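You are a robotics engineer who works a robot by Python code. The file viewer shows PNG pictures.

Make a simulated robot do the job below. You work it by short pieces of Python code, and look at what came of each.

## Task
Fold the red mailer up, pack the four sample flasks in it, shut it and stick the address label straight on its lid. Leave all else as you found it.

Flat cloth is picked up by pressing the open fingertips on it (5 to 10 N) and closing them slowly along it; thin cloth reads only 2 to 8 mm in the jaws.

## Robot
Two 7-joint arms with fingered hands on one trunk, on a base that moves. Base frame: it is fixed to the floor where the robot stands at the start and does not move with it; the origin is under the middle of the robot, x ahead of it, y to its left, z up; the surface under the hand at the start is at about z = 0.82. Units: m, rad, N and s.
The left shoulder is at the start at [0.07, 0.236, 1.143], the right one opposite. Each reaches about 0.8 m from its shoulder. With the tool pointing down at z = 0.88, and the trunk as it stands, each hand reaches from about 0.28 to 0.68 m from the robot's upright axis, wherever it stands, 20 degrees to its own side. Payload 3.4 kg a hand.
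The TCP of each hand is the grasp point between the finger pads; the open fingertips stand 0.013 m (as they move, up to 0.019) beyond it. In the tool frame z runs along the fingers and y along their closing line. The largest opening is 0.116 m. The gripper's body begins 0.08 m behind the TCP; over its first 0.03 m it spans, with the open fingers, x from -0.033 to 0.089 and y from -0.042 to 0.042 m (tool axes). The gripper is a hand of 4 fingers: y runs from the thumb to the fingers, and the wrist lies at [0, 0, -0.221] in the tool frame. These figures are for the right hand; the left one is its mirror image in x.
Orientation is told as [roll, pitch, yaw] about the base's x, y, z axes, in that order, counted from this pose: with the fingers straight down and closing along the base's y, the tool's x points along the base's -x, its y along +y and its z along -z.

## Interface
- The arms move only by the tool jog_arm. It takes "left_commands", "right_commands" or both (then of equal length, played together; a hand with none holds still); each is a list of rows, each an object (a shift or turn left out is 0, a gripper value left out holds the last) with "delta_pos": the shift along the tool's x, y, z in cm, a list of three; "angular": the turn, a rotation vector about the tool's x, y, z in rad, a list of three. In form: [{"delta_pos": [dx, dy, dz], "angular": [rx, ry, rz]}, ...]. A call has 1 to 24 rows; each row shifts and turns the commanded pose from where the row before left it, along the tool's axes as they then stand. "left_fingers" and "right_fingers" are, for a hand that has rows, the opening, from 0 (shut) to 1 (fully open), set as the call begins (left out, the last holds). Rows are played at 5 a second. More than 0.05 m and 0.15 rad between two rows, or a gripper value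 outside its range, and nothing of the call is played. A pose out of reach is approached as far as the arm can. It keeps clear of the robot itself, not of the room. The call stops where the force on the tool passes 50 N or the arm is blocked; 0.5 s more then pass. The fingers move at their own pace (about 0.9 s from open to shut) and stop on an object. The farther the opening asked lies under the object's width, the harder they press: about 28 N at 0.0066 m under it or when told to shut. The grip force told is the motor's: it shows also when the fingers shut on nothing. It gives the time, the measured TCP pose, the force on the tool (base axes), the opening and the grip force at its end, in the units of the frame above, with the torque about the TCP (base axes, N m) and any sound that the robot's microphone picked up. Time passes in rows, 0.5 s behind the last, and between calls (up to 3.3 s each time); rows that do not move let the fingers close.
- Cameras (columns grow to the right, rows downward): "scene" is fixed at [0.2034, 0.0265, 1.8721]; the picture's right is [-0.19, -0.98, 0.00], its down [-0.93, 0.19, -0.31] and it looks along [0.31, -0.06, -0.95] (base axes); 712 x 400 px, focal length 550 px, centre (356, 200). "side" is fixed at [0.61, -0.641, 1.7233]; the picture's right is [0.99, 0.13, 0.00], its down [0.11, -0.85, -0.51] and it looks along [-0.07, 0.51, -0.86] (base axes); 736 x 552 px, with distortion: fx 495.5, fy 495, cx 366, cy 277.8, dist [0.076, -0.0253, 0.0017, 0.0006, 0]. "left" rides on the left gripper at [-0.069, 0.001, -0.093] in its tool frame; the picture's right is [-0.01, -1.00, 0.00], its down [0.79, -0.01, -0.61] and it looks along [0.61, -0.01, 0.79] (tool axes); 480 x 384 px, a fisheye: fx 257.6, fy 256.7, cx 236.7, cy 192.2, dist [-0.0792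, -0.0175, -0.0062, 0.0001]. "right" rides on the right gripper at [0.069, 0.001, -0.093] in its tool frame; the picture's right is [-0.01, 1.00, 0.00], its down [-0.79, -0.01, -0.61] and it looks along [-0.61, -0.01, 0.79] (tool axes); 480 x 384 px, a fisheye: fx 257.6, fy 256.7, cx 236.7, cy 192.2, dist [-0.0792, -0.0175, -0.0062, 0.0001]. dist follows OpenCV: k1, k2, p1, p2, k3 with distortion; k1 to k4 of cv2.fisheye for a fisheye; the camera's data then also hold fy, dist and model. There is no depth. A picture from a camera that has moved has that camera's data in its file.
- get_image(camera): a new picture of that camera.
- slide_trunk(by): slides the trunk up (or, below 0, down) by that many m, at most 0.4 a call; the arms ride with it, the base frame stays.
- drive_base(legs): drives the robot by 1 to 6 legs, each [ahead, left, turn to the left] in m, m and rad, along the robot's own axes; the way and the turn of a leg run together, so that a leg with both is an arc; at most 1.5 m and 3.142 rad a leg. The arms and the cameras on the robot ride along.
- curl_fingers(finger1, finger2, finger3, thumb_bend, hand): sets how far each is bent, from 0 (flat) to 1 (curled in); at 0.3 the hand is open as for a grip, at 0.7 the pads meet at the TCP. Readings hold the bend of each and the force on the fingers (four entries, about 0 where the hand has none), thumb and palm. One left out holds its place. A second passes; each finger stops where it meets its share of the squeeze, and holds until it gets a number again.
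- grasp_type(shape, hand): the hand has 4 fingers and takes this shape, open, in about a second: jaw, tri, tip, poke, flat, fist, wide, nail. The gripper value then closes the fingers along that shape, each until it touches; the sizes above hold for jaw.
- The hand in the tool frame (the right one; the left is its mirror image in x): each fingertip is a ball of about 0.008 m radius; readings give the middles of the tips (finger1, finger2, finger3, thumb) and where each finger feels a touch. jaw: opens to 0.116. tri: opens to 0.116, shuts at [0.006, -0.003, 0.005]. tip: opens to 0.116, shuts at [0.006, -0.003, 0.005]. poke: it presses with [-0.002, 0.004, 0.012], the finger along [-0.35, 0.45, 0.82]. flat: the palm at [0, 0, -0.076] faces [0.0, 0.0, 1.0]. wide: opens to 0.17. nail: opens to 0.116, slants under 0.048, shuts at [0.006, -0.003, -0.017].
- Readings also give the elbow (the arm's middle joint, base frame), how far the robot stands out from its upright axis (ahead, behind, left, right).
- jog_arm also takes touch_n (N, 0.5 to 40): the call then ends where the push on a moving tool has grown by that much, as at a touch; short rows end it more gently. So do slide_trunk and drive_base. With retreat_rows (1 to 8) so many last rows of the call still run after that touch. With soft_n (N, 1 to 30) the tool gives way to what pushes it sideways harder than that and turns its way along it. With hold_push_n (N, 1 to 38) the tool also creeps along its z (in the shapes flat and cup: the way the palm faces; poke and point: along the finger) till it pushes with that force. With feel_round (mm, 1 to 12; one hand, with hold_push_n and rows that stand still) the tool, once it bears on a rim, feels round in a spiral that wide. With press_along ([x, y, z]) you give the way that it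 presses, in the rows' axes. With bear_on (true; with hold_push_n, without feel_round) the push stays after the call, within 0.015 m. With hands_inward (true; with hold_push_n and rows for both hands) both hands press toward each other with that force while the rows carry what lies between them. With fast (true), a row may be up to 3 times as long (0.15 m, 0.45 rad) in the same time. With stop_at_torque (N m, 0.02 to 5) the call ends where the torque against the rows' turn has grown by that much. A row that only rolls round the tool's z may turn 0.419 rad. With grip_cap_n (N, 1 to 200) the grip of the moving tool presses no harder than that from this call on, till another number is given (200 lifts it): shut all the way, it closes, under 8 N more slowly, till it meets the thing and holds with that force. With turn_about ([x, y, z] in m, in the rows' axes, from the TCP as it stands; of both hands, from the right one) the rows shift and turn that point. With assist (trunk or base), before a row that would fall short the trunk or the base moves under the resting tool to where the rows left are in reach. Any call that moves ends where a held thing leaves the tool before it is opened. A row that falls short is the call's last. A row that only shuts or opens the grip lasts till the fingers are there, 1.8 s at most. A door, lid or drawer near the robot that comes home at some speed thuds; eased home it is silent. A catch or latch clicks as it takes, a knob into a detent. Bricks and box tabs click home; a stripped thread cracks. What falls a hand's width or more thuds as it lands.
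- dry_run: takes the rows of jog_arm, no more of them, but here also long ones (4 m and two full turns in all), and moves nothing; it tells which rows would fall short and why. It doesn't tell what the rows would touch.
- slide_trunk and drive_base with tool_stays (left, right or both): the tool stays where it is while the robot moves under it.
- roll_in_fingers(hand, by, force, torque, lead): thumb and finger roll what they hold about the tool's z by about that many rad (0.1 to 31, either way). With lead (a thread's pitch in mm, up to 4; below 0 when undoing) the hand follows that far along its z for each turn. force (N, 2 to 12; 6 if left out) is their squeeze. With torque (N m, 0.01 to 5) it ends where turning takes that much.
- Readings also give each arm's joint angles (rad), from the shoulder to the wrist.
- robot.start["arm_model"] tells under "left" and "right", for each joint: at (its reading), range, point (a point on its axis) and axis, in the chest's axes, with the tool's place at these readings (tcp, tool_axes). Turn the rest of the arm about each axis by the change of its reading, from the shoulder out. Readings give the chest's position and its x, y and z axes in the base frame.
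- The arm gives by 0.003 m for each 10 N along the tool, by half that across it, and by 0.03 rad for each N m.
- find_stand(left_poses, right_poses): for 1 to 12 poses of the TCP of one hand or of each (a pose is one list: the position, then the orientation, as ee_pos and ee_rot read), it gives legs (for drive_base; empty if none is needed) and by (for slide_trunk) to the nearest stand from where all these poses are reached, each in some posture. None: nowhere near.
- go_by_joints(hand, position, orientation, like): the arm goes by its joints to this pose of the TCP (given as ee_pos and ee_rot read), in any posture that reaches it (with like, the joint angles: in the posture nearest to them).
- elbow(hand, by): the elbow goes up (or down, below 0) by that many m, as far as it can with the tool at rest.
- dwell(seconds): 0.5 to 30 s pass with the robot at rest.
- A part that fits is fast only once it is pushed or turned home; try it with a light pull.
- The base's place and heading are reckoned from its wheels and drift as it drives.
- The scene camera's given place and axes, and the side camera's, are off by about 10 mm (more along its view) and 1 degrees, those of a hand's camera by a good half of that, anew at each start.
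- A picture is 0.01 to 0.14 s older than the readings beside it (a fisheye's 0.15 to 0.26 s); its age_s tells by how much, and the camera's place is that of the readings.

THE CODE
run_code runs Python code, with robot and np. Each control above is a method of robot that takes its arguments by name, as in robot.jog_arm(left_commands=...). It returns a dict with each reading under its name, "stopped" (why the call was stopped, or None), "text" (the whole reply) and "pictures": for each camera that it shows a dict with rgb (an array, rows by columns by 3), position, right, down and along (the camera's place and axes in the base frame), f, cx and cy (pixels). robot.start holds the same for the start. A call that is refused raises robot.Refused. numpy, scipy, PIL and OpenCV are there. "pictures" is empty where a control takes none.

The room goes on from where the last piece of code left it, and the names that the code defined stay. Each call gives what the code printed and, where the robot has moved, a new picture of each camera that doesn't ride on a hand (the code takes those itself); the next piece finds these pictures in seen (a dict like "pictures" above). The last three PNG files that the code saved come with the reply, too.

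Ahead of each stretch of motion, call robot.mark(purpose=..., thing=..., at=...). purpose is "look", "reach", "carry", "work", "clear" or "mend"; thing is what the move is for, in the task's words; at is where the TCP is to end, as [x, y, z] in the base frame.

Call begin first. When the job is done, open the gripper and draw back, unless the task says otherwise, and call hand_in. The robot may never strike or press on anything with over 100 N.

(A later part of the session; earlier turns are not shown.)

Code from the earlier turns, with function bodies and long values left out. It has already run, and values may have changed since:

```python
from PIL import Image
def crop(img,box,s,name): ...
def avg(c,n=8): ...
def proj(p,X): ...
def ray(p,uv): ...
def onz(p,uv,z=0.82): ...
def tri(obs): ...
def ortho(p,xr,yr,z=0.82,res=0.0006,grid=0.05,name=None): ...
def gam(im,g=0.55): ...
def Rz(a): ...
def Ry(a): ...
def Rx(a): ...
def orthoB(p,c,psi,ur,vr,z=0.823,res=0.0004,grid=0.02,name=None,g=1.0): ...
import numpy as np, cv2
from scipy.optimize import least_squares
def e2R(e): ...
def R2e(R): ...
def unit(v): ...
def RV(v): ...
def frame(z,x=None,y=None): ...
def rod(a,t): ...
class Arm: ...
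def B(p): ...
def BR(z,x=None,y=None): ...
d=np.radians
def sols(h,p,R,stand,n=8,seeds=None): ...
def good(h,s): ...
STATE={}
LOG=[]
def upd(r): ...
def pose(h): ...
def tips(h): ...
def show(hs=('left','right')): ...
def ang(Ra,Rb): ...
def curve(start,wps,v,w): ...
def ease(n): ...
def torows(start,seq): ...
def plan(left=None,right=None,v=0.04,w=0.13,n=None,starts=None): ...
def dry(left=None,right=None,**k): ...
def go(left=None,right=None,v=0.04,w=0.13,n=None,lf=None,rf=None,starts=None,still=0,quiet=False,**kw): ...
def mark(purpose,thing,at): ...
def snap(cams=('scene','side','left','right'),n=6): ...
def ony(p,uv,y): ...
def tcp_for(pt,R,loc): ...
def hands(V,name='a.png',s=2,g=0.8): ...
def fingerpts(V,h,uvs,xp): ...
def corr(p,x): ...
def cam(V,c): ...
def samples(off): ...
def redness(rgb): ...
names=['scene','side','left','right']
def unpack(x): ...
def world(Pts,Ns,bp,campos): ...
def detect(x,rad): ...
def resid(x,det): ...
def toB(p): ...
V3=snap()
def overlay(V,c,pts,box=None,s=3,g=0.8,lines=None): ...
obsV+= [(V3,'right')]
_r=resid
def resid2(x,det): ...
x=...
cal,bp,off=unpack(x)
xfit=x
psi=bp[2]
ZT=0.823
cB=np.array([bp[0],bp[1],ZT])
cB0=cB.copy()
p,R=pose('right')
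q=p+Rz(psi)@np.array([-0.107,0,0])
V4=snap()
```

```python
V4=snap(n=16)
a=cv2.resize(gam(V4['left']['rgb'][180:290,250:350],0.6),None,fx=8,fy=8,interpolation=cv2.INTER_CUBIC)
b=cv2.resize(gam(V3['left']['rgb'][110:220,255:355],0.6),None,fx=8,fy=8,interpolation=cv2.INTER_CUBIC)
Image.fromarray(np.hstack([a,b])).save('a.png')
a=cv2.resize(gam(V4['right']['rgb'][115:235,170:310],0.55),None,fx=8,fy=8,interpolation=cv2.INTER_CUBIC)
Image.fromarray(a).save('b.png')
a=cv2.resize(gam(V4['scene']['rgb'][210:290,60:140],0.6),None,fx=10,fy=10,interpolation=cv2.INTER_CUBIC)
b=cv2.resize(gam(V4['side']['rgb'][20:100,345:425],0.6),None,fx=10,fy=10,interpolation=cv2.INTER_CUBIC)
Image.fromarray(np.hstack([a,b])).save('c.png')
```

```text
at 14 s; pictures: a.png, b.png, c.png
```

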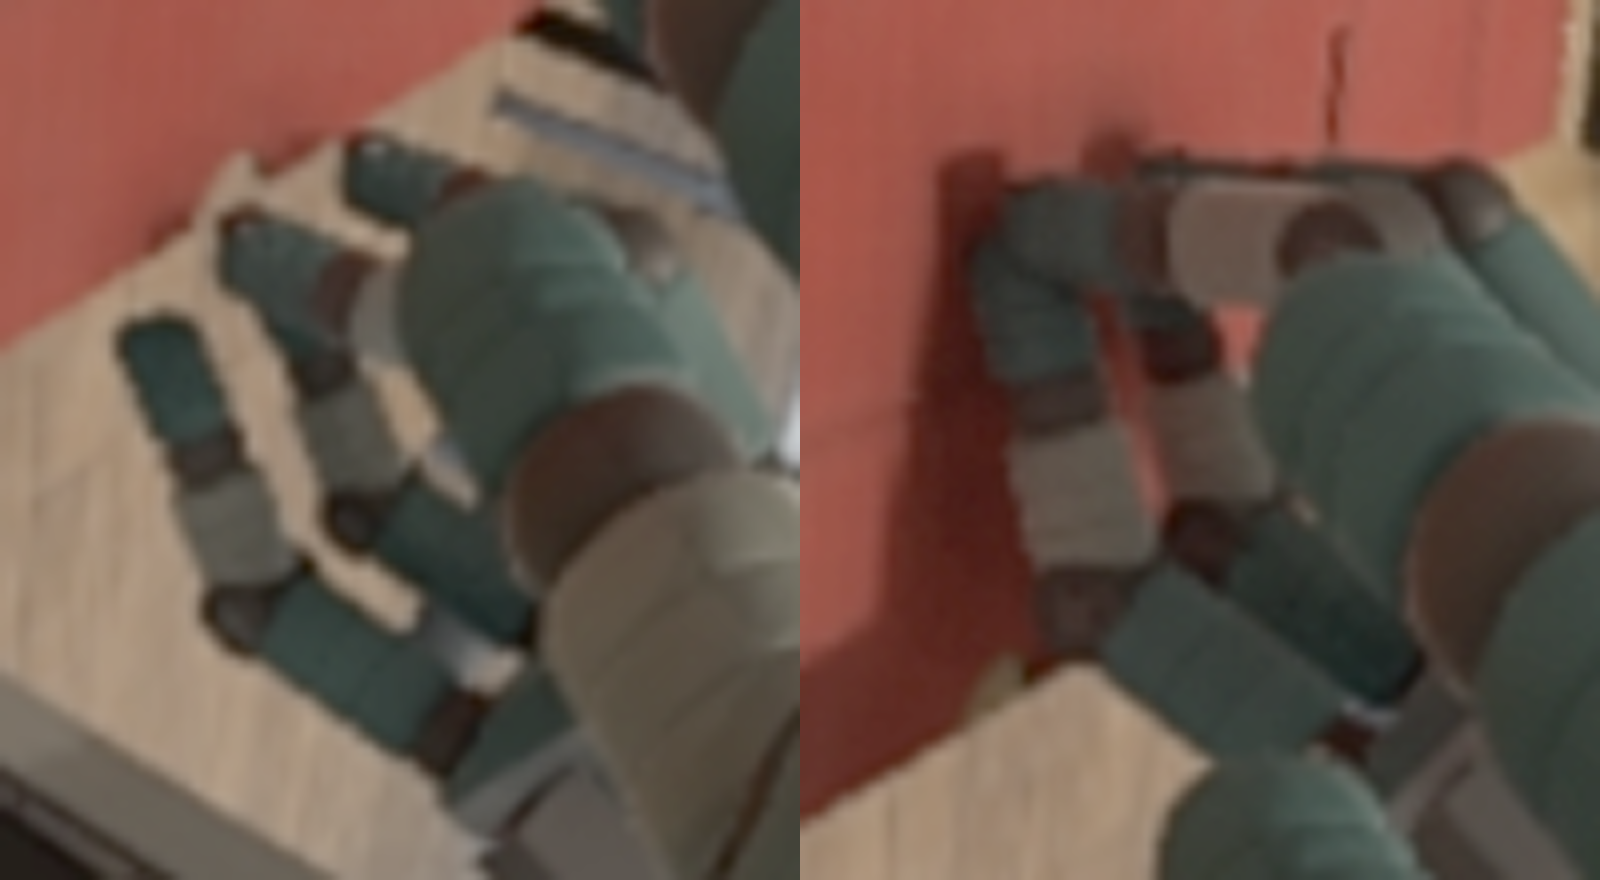

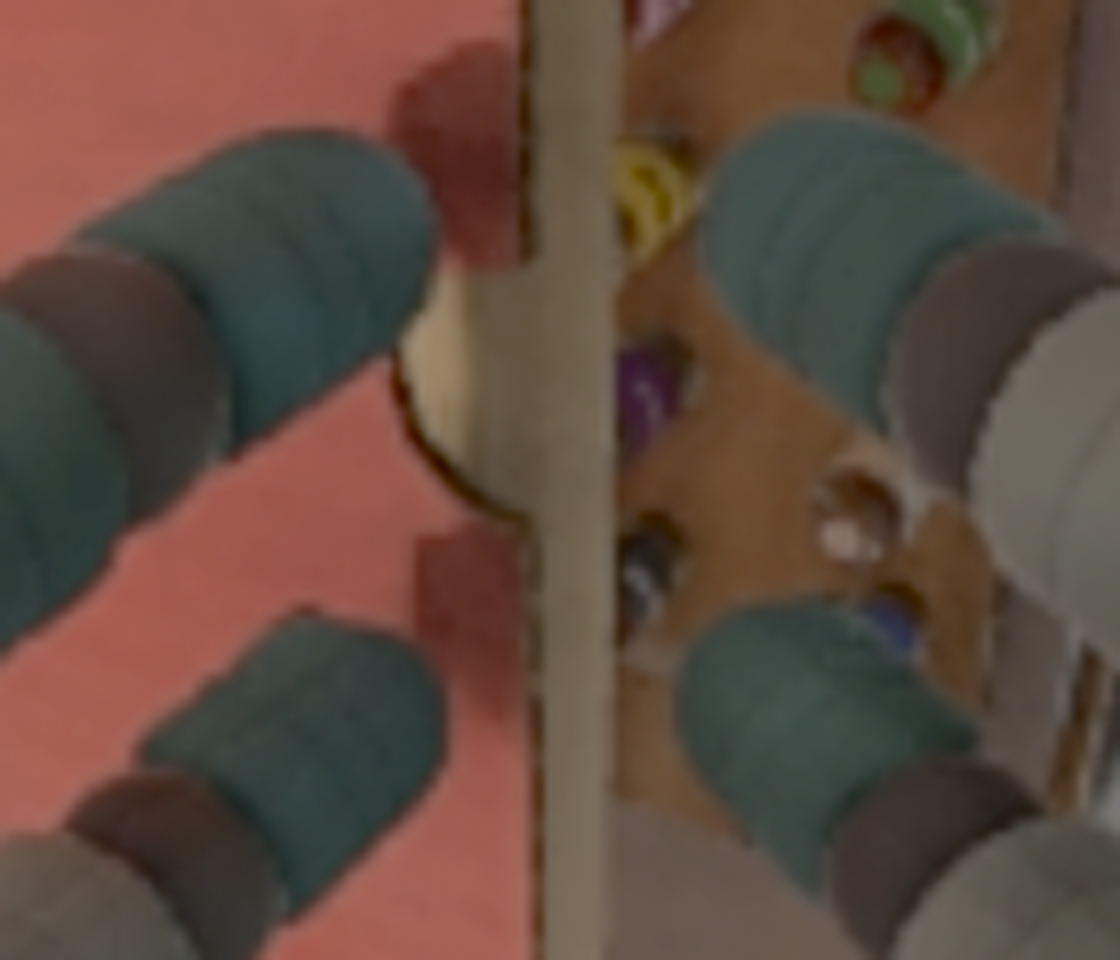

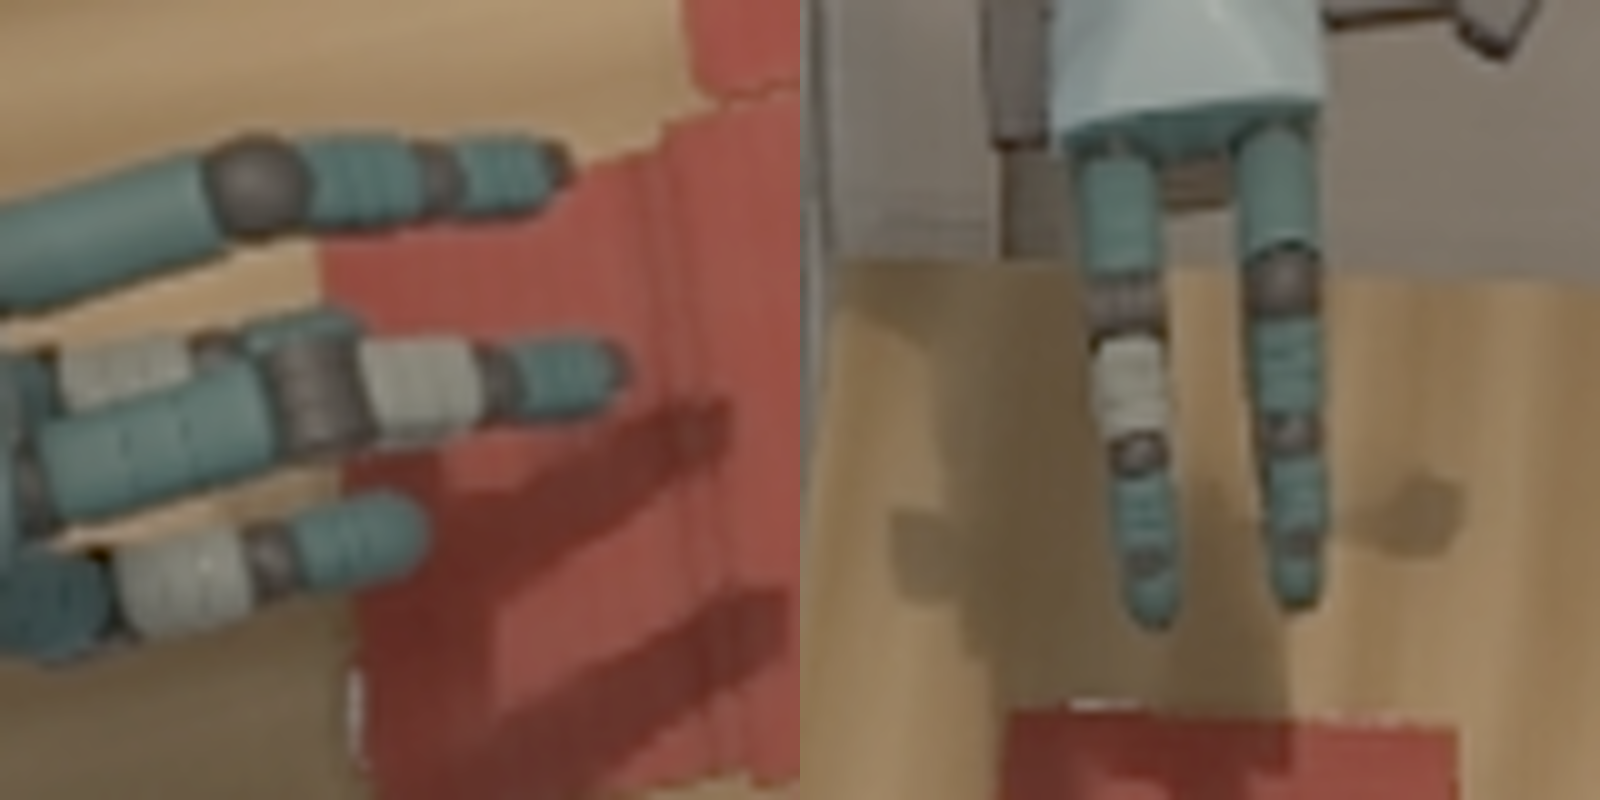

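```python
cB=cB0+Rz(psi)@np.array([-0.012,0,0])
a=orthoB(cam(V4,'right'),cB[:2],psi,(-0.16,0.08),(-0.14,0.14),z=ZT,g=0.6,res=0.0003,grid=0.01)
b=orthoB(cam(V4,'right'),cB[:2],psi,(-0.16,0.08),(-0.06,0.2),z=ZT-0.003,g=0.6,res=0.0003,grid=0.01)
Image.fromarray(np.hstack([a,b])).save('a.png')
orthoB(cam(V4,'left'),cB[:2],psi,(-0.16,0.16),(-0.14,0.3),z=ZT,name='b.png',g=0.7,res=0.0003,grid=0.01);
print(cB,toB(tips('right')).round(4),toB(cam(V4,'right')['position']))
```

```text
[0.53903788 0.23666986 0.823     ] [[-0.149  -0.0189  0.0042]
 [-0.1485  0.0196  0.0038]
 [-0.1252  0.0185  0.0171]
 [-0.1267 -0.0185  0.0174]] [-0.19005747 -0.07511817  0.1047436 ]
at 14 s; pictures: a.png, b.png
```

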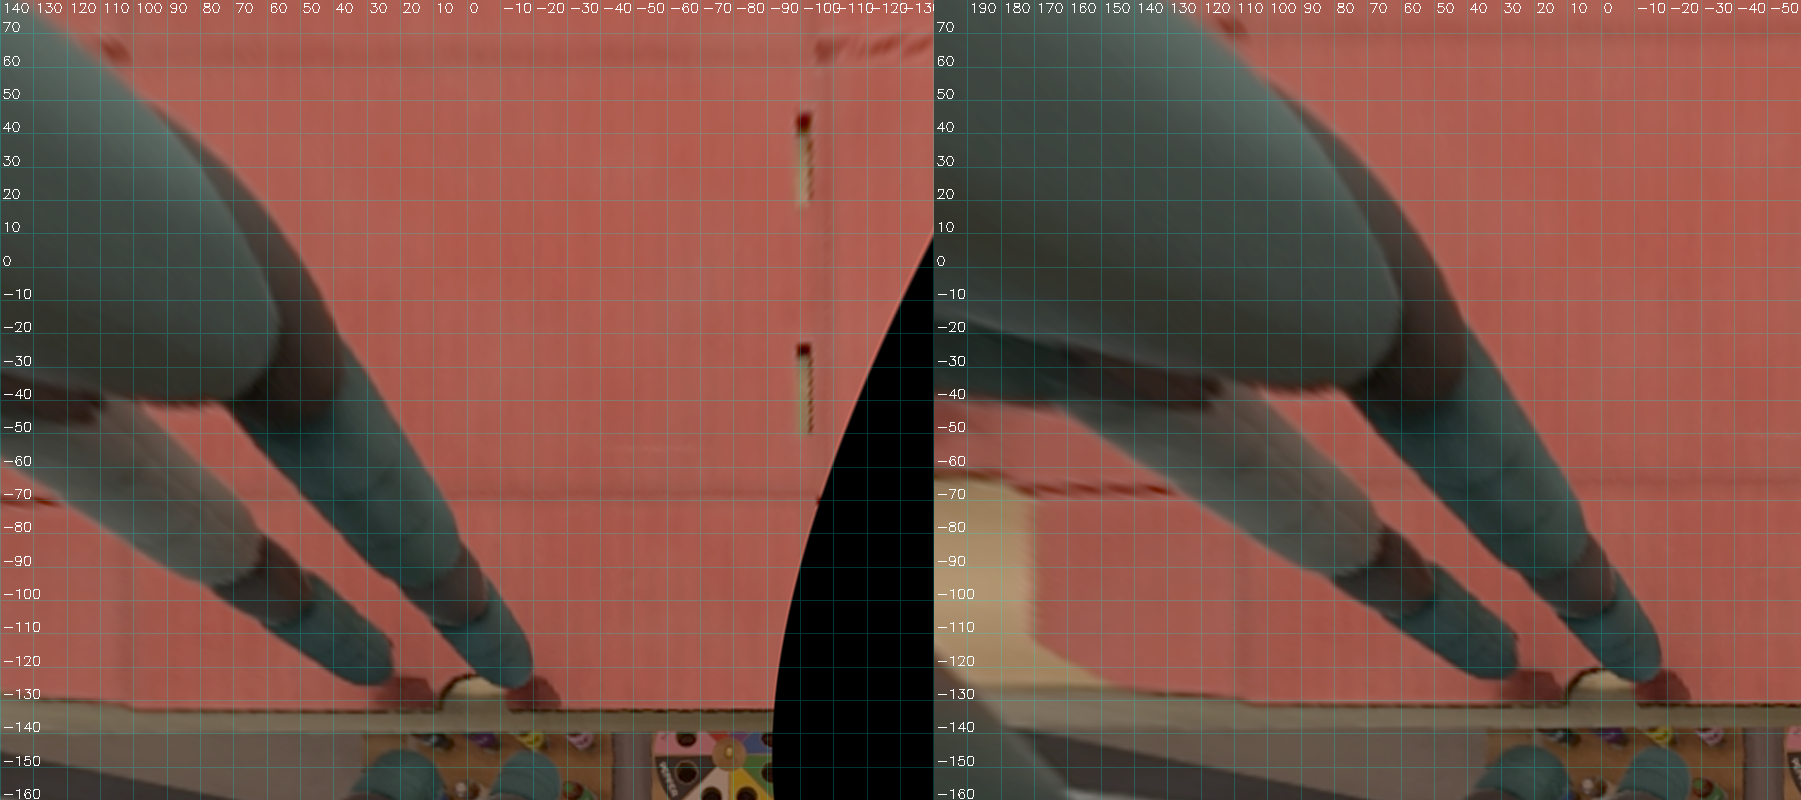

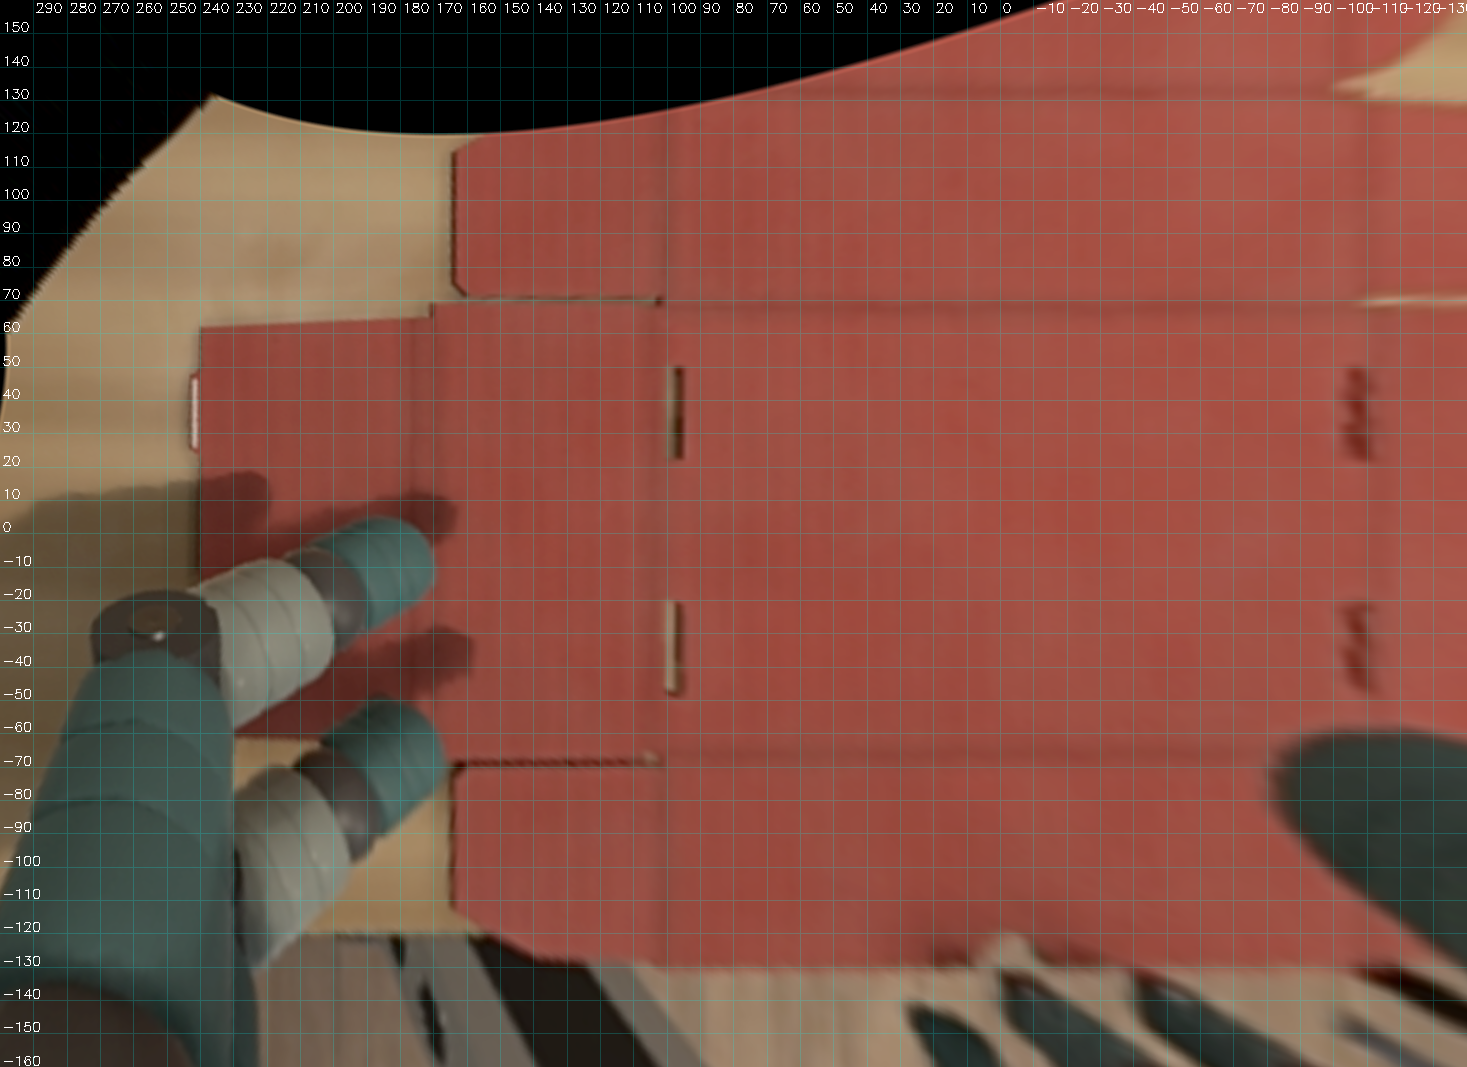

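```python
def lean(az,lam,roll=0):
    h=np.array([np.cos(d(az)),np.sin(d(az)),0]); Z=np.array([0,0,1.]); l=d(lam)
    return Rz(psi)@frame(np.sin(l)*h-np.cos(l)*Z,y=-np.cos(l)*h-np.sin(l)*Z)@Rz(d(roll))
def ytip(g): return 0.0078+0.058*g
def at(pt,R,g,side=1,x=0.0): return (tcp_for(B(pt),R,(x,side*ytip(g),0.005)),R)
RLh=lean(-82,40); gl=0.3
RF=lean(0,30); gr=0.35
Lw=[at((0.02,0.075,0.06),RLh,gl),at((0.02,0.07,0.02),RLh,gl)]
Rw=[at((-0.160,-0.02,0.004),RF,gr),at((-0.145,-0.035,-0.017),RF,gr)]
dry(left=Lw,right=Rw)
mark('reach','red mailer',Lw[-1][0])
go(left=Lw,right=Rw,lf=gl,rf=gr,v=0.03)
print(toB(tips('left')).round(4),toB(tips('right')).round(4))
```

```text
6 rows: every row is in reach
left fingertips at the last pose, as now bent (base frame): [[0.571, 0.325, 0.832], [0.534, 0.317, 0.832], [0.546, 0.253, 0.886], [0.584, 0.261, 0.886]]
right fingertips at the last pose, as now bent (base frame): [[0.409, 0.176, 0.813], [0.407, 0.214, 0.813], [0.431, 0.215, 0.826], [0.432, 0.177, 0.827]]
7 rows
t 16.2 stopped None base [0.0315, 0.0673, -0.003] chest [0.0339, 0.0718, 1.1411]
  left pos [0.5592, 0.2929, 0.8633] rot [-0.696, -0.002, 0.187] F [0.0, 1.2, -0.2] M [-0.04, -0.03, 0.04] gap 0.0343 gf 0.1 ff [0.0, 0.0, 0.0, 0.1, 0.1, 0.0]
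     q [1.019, 1.051, -1.15, 1.52, -1.213, 1.126, -1.131] elbow [0.241, 0.5278, 1.0668]
  right pos [0.4181, 0.1949, 0.8231] rot [-0.519, -0.003, 1.623] F [1.0, 0.1, 0.2] M [0.01, -0.04, 0.04] gap 0.041 gf 0.0 ff [0.1, 0.0, 0.0, 0.1, 0.1, 0.0]
     q [1.543, -0.176, -1.93, 1.682, -2.154, 1.388, 1.963] elbow [0.3648, -0.0941, 1.1257]
  > left joints allow a turn about the tool's z of: [1.92, -4.189]
  > right joints allow a turn about the tool's z of: [1.571, -3.142]
[[0.0398 0.0731 0.0202]
 [0.0018 0.0689 0.021 ]
 [0.0076 0.0298 0.0525]
 [0.0446 0.0359 0.0525]] [[-0.1444 -0.0545 -0.0176]
 [-0.1446 -0.0164 -0.0189]
 [-0.0961 -0.0167  0.009 ]
 [-0.097  -0.0536  0.01  ]]
at 16 s; pictures: scene, side
```

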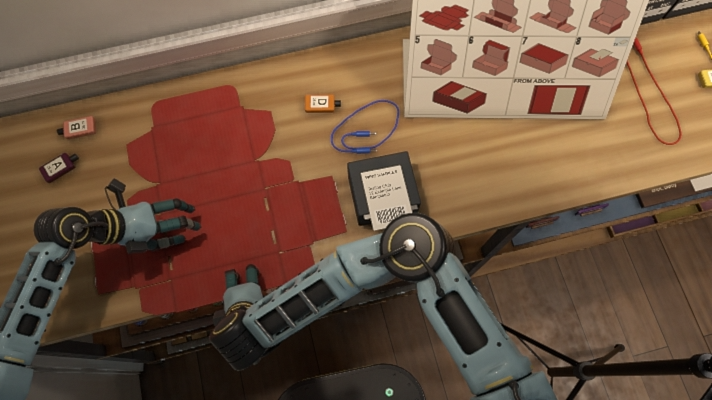

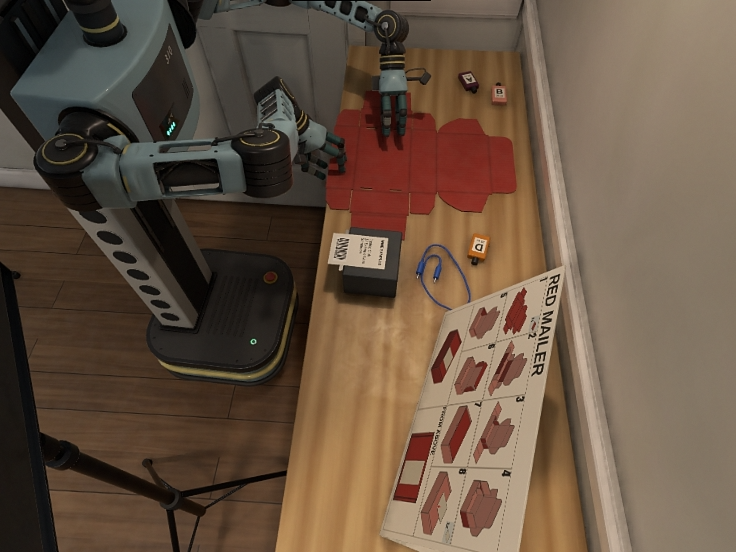

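```python
Lh=at((0.02,0.07,0.003),RLh,gl)
mark('work','red mailer',Lh[0])
go(left=[Lh],v=0.005)
print(toB(tips('left')).round(4))
Rw=[at((-0.128,-0.035,-0.014),RF,gr)]
mark('reach','red mailer front wall',Rw[-1][0])
go(right=Rw,v=0.002,touch_n=2.5)
print(toB(tips('right')).round(4))
V5=snap(); hands(V5)
```

```text
5 rows
t 17.7 stopped None base [0.0315, 0.0674, -0.003] chest [0.0323, 0.0714, 1.139]
  left pos [0.5569, 0.2933, 0.8484] rot [-0.693, -0.003, 0.199] F [-1.3, 1.5, 7.9] M [0.16, 0.04, 0.01] gap 0.0338 gf 0.0 ff [3.6, 4.6, 0.0, 0.0, 0.0, 0.1]
     q [0.991, 1.042, -1.157, 1.506, -1.223, 1.094, -1.145] elbow [0.241, 0.5292, 1.0599]
  > left_touch: [[-0.0177, 0.024, 0.0139], [0.02, 0.024, 0.0127], -, -]
  > left joints allow a turn about the tool's z of: [1.745, -4.189]
[[ 0.0376  0.0729  0.0091]
 [-0.0001  0.0674  0.0083]
 [ 0.0057  0.0301  0.0376]
 [ 0.0425  0.0366  0.0376]]
10 rows
t 20.4 stopped None base [0.0315, 0.0673, -0.003] chest [0.0316, 0.0701, 1.1408]
  right pos [0.4334, 0.1948, 0.8292] rot [-0.526, 0.001, 1.624] F [-2.7, 1.1, 0.9] M [0.01, 0.09, 0.0] gap 0.0417 gf 0.0 ff [1.2, 1.2, 0.0, 0.0, 0.1, 0.0]
     q [1.548, -0.171, -1.923, 1.641, -2.145, 1.37, 1.916] elbow [0.3656, -0.0934, 1.1269]
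  > left_touch: [[-0.0167, 0.0271, 0.0131], [0.02, 0.0274, 0.0132], -, -]
  > right_touch: [[0.0183, 0.0242, 0.0084], [-0.0187, 0.0242, 0.0078], -, -]
  > right joints allow a turn about the tool's z of: [1.571, -3.491]
[[-0.1311 -0.0544 -0.0134]
 [-0.1317 -0.0165 -0.0131]
 [-0.081  -0.0176  0.0152]
 [-0.0818 -0.0545  0.0163]]
at 20 s; pictures: scene, side, a.png
```

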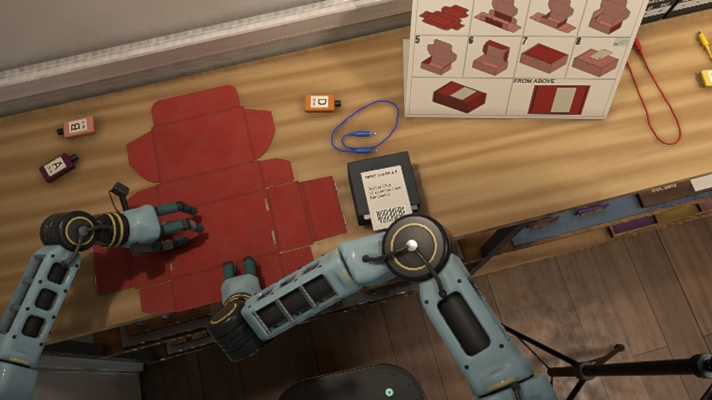

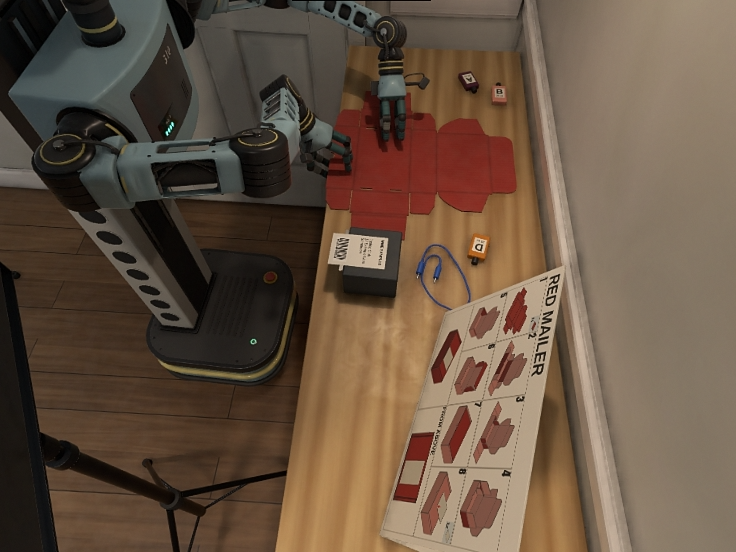

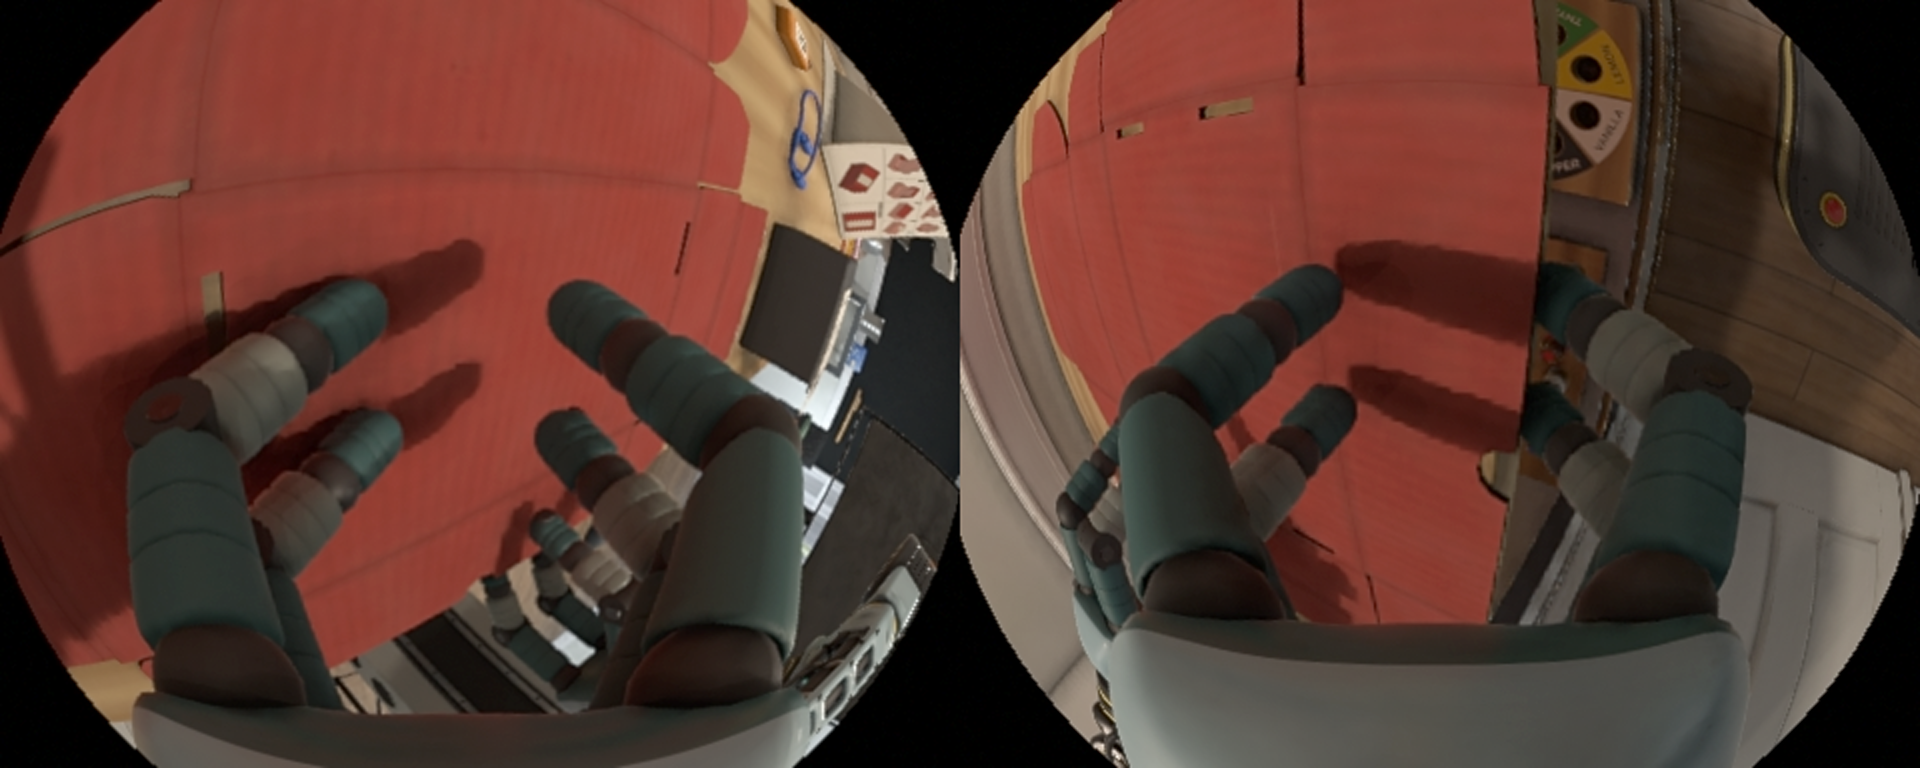

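```python
def fw(th,r=0.053,v=-0.035,o=0.0098):
    t=d(th); return (-0.067-r*np.cos(t)-o*np.sin(t), v, -0.0015+r*np.sin(t)-o*np.cos(t))
Rw=[at((-0.131,-0.035,-0.006),RF,gr),at((-0.131,-0.035,0.002),RF,gr),at((-0.126,-0.035,0.011),RF,gr)]
for th,lam in[(42,29),(60,26),(78,22),(95,18),(112,14)]: Rw.append(at(fw(th),lean(0,lam),gr))
mark('work','red mailer front wall',Rw[-1][0])
go(right=Rw,v=0.009,starts={'right':at((-0.128,-0.035,-0.014),RF,gr)},still=2)
print(toB(tips('right')).round(4))
V6=snap(); hands(V6)
```

```text
16 rows
t 24.2 stopped None base [0.0315, 0.0673, -0.003] chest [0.032, 0.0697, 1.1408]
  right pos [0.5085, 0.1991, 0.888] rot [-0.245, 0.0, 1.627] F [-3.3, -0.9, 1.1] M [-0.02, 0.03, 0.04] gap 0.0409 gf 0.1 ff [1.0, 1.9, 0.0, 0.0, 0.0, 0.0]
     q [1.567, -0.168, -1.691, 1.204, -1.773, 1.398, 1.346] elbow [0.3655, -0.0939, 1.1377]
  > left_mean force: [2.91, -1.74, 14.09]
  > left_touch: [[-0.0153, 0.028, 0.0139], [0.0201, 0.0278, 0.0143], -, -]
  > right_mean force: [-3.29, -1.14, 0.57]
  > right_touch: [[0.0187, 0.0222, 0.0073], [-0.0197, 0.0223, 0.0076], -, -]
  > right joints allow a turn about the tool's z of: [1.745, -4.363]
[[-0.0583 -0.0549  0.0546]
 [-0.0587 -0.0172  0.0551]
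 [-0.0043 -0.0172  0.0663]
 [-0.0047 -0.0541  0.0675]]
at 24 s; pictures: scene, side, a.png
```

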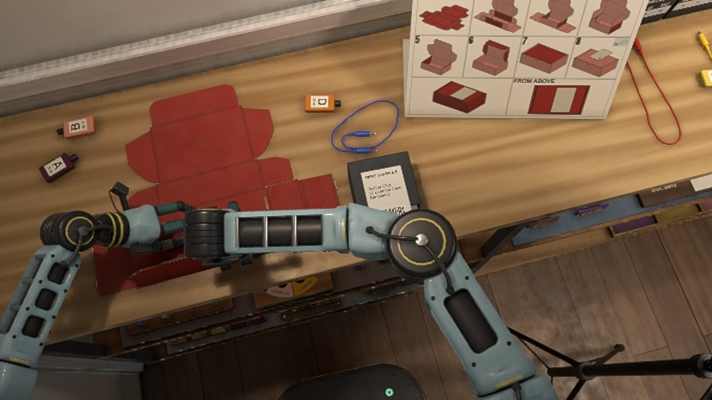

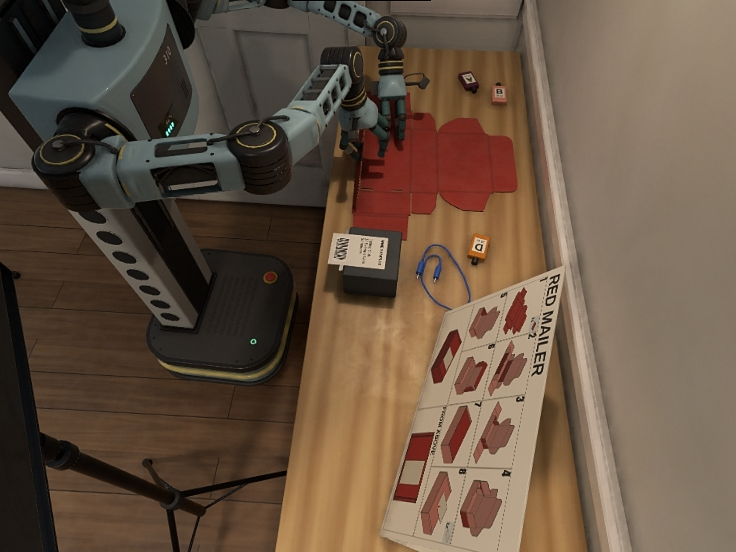

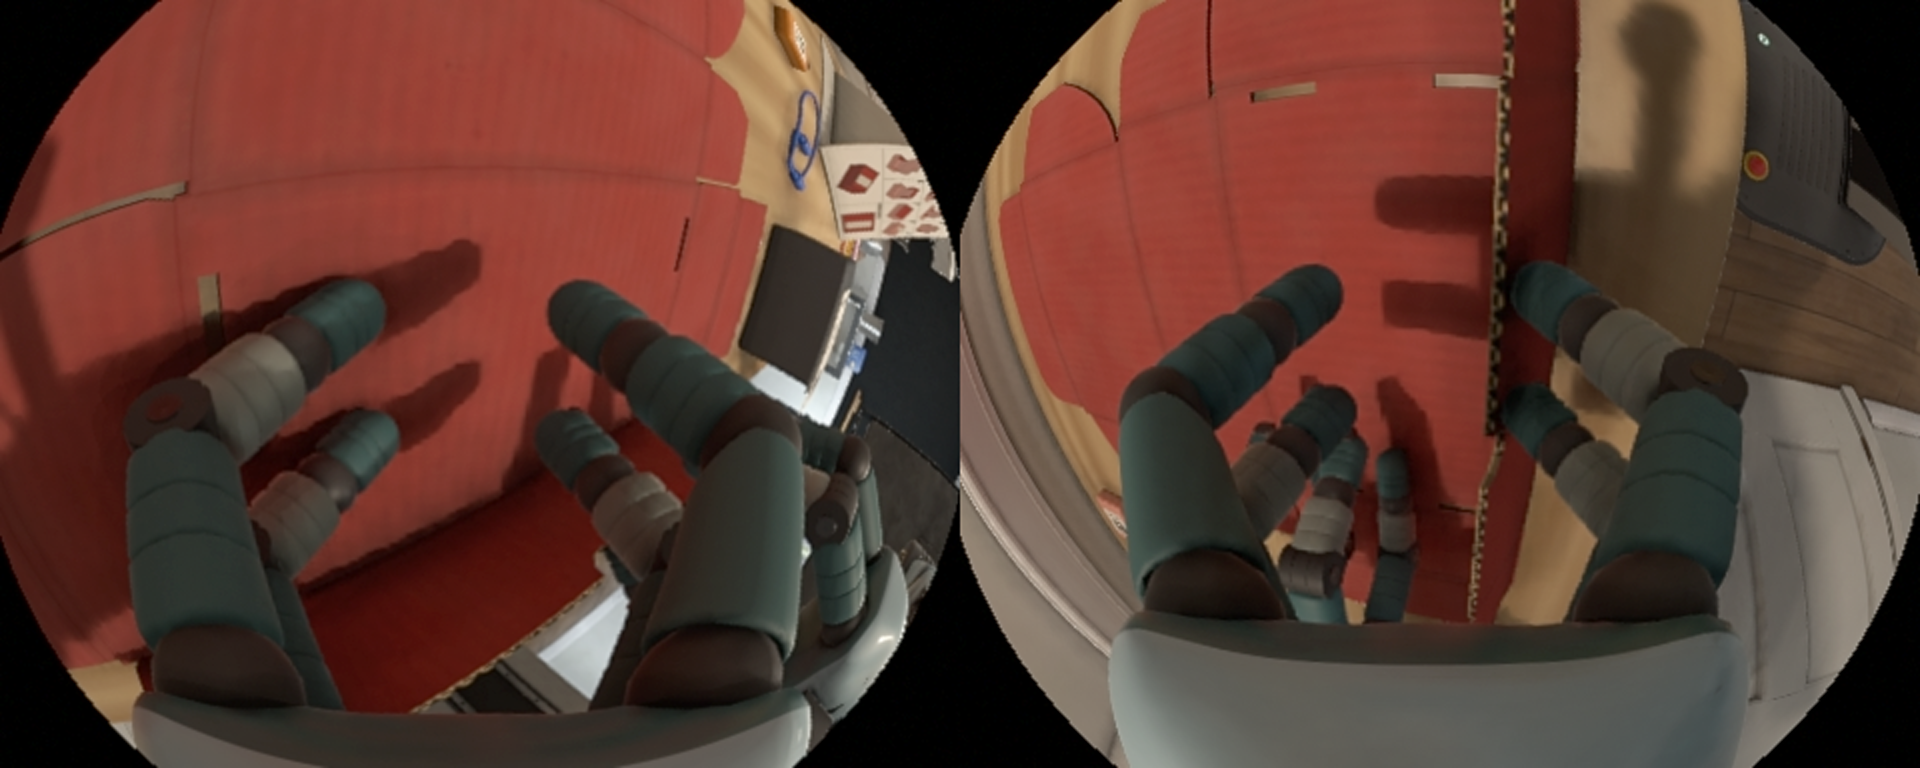

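```python
Rw=[at(fw(98),lean(0,12),gr),at(fw(85),lean(0,10),gr)]
mark('work','red mailer front wall',Rw[-1][0])
go(right=Rw,v=0.007,starts={'right':at(fw(112),lean(0,14),gr)},still=3)
print(toB(tips('right')).round(4))
V7=snap(); hands(V7)
```

```text
8 rows
t 25.9 stopped None base [0.0315, 0.0673, -0.003] chest [0.0321, 0.0698, 1.1408]
  right pos [0.4855, 0.1986, 0.8842] rot [-0.179, 0.007, 1.632] F [-1.7, -0.5, -0.4] M [-0.01, 0.04, 0.03] gap 0.0412 gf 0.1 ff [0.6, 1.0, 0.0, 0.0, 0.0, 0.1]
     q [1.555, -0.159, -1.677, 1.243, -1.728, 1.435, 1.361] elbow [0.3703, -0.0934, 1.1317]
  > left_mean force: [2.49, -1.56, 14.93]
  > left_touch: [[-0.0169, 0.028, 0.015], [0.0207, 0.0281, 0.0141], -, -]
  > right_mean force: [-1.61, -0.75, 0.42]
  > right_touch: [[0.0186, 0.021, 0.005], [-0.0191, 0.021, 0.0042], -, -]
  > right joints allow a turn about the tool's z of: [1.571, -4.363]
[[-0.0823 -0.0549  0.0518]
 [-0.0824 -0.0166  0.0529]
 [-0.0274 -0.0163  0.0605]
 [-0.0275 -0.0532  0.062 ]]
at 26 s; pictures: scene, side, a.png
```

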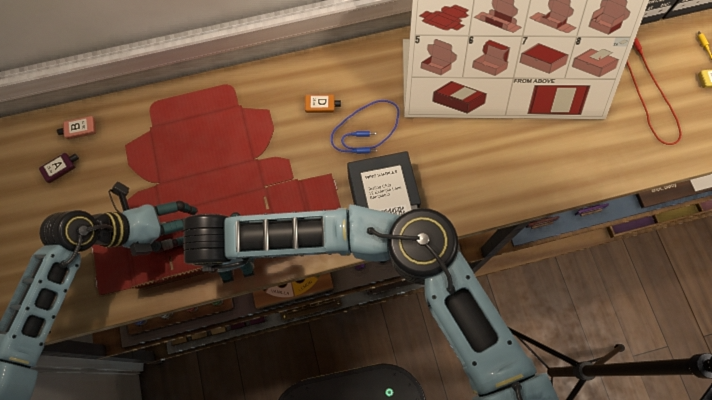

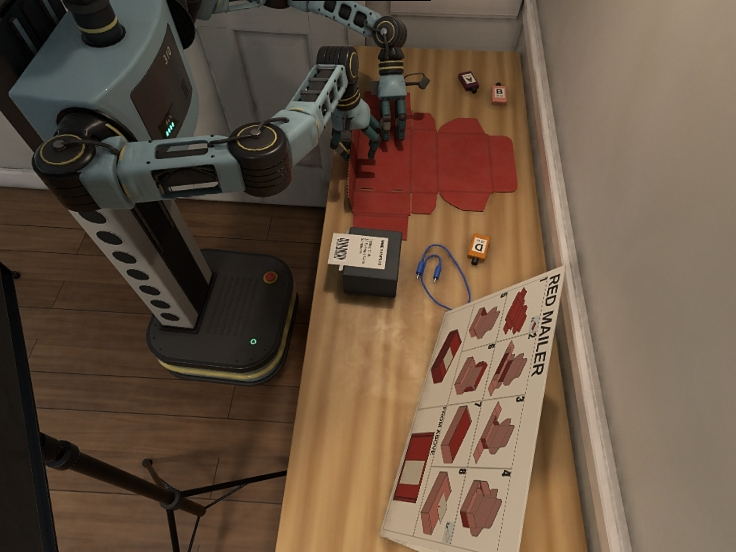

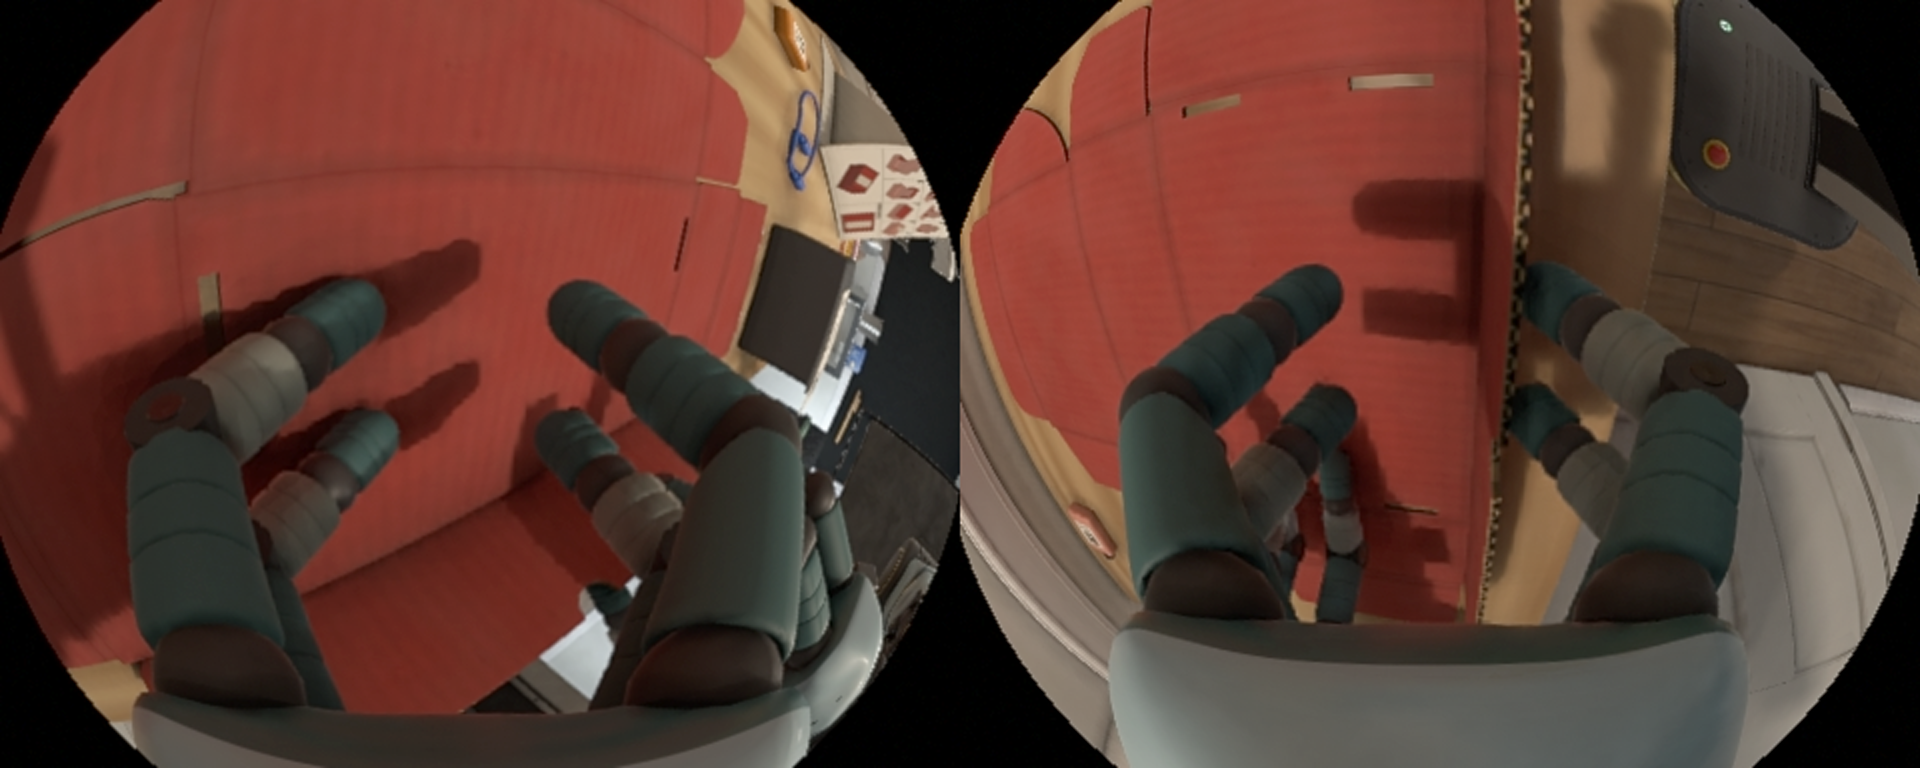

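```python
cB=cB+Rz(psi)@np.array([0.002,0.002,0])
Rw=[at(fw(th,r=0.05),lean(0,lam),gr) for th,lam in[(100,10),(115,10),(128,10),(142,10)]]
mark('work','red mailer front wall',Rw[-1][0])
go(right=Rw,v=0.009,still=4)
print(toB(tips('right')).round(4))
V8=snap(); hands(V8)
```

```text
11 rows
t 28.7 stopped None base [0.0315, 0.0673, -0.003] chest [0.0316, 0.0697, 1.1408]
  right pos [0.5343, 0.2036, 0.8704] rot [-0.164, -0.002, 1.625] F [-4.0, -1.4, 1.0] M [-0.01, 0.11, 0.0] gap 0.0414 gf 0.2 ff [1.8, 3.2, 0.1, 0.0, 0.0, 0.0]
     q [1.51, -0.265, -1.677, 0.915, -1.712, 1.391, 1.15] elbow [0.3552, -0.0677, 1.1216]
  > left_mean force: [3.85, -1.58, 13.52]
  > left_touch: [[-0.0166, 0.0276, 0.0137], [0.0207, 0.0265, 0.0141], -, -]
  > right_mean force: [-4.64, -1.16, 1.86]
  > right_touch: [[0.0193, 0.0243, 0.0106], [-0.0197, 0.0251, 0.011], -, -]
  > right joints allow a turn about the tool's z of: [1.92, -4.014]
[[-0.036  -0.0541  0.0398]
 [-0.0368 -0.0154  0.0383]
 [ 0.0197 -0.0161  0.0464]
 [ 0.0194 -0.053   0.0476]]
at 29 s; pictures: scene, side, a.png
```

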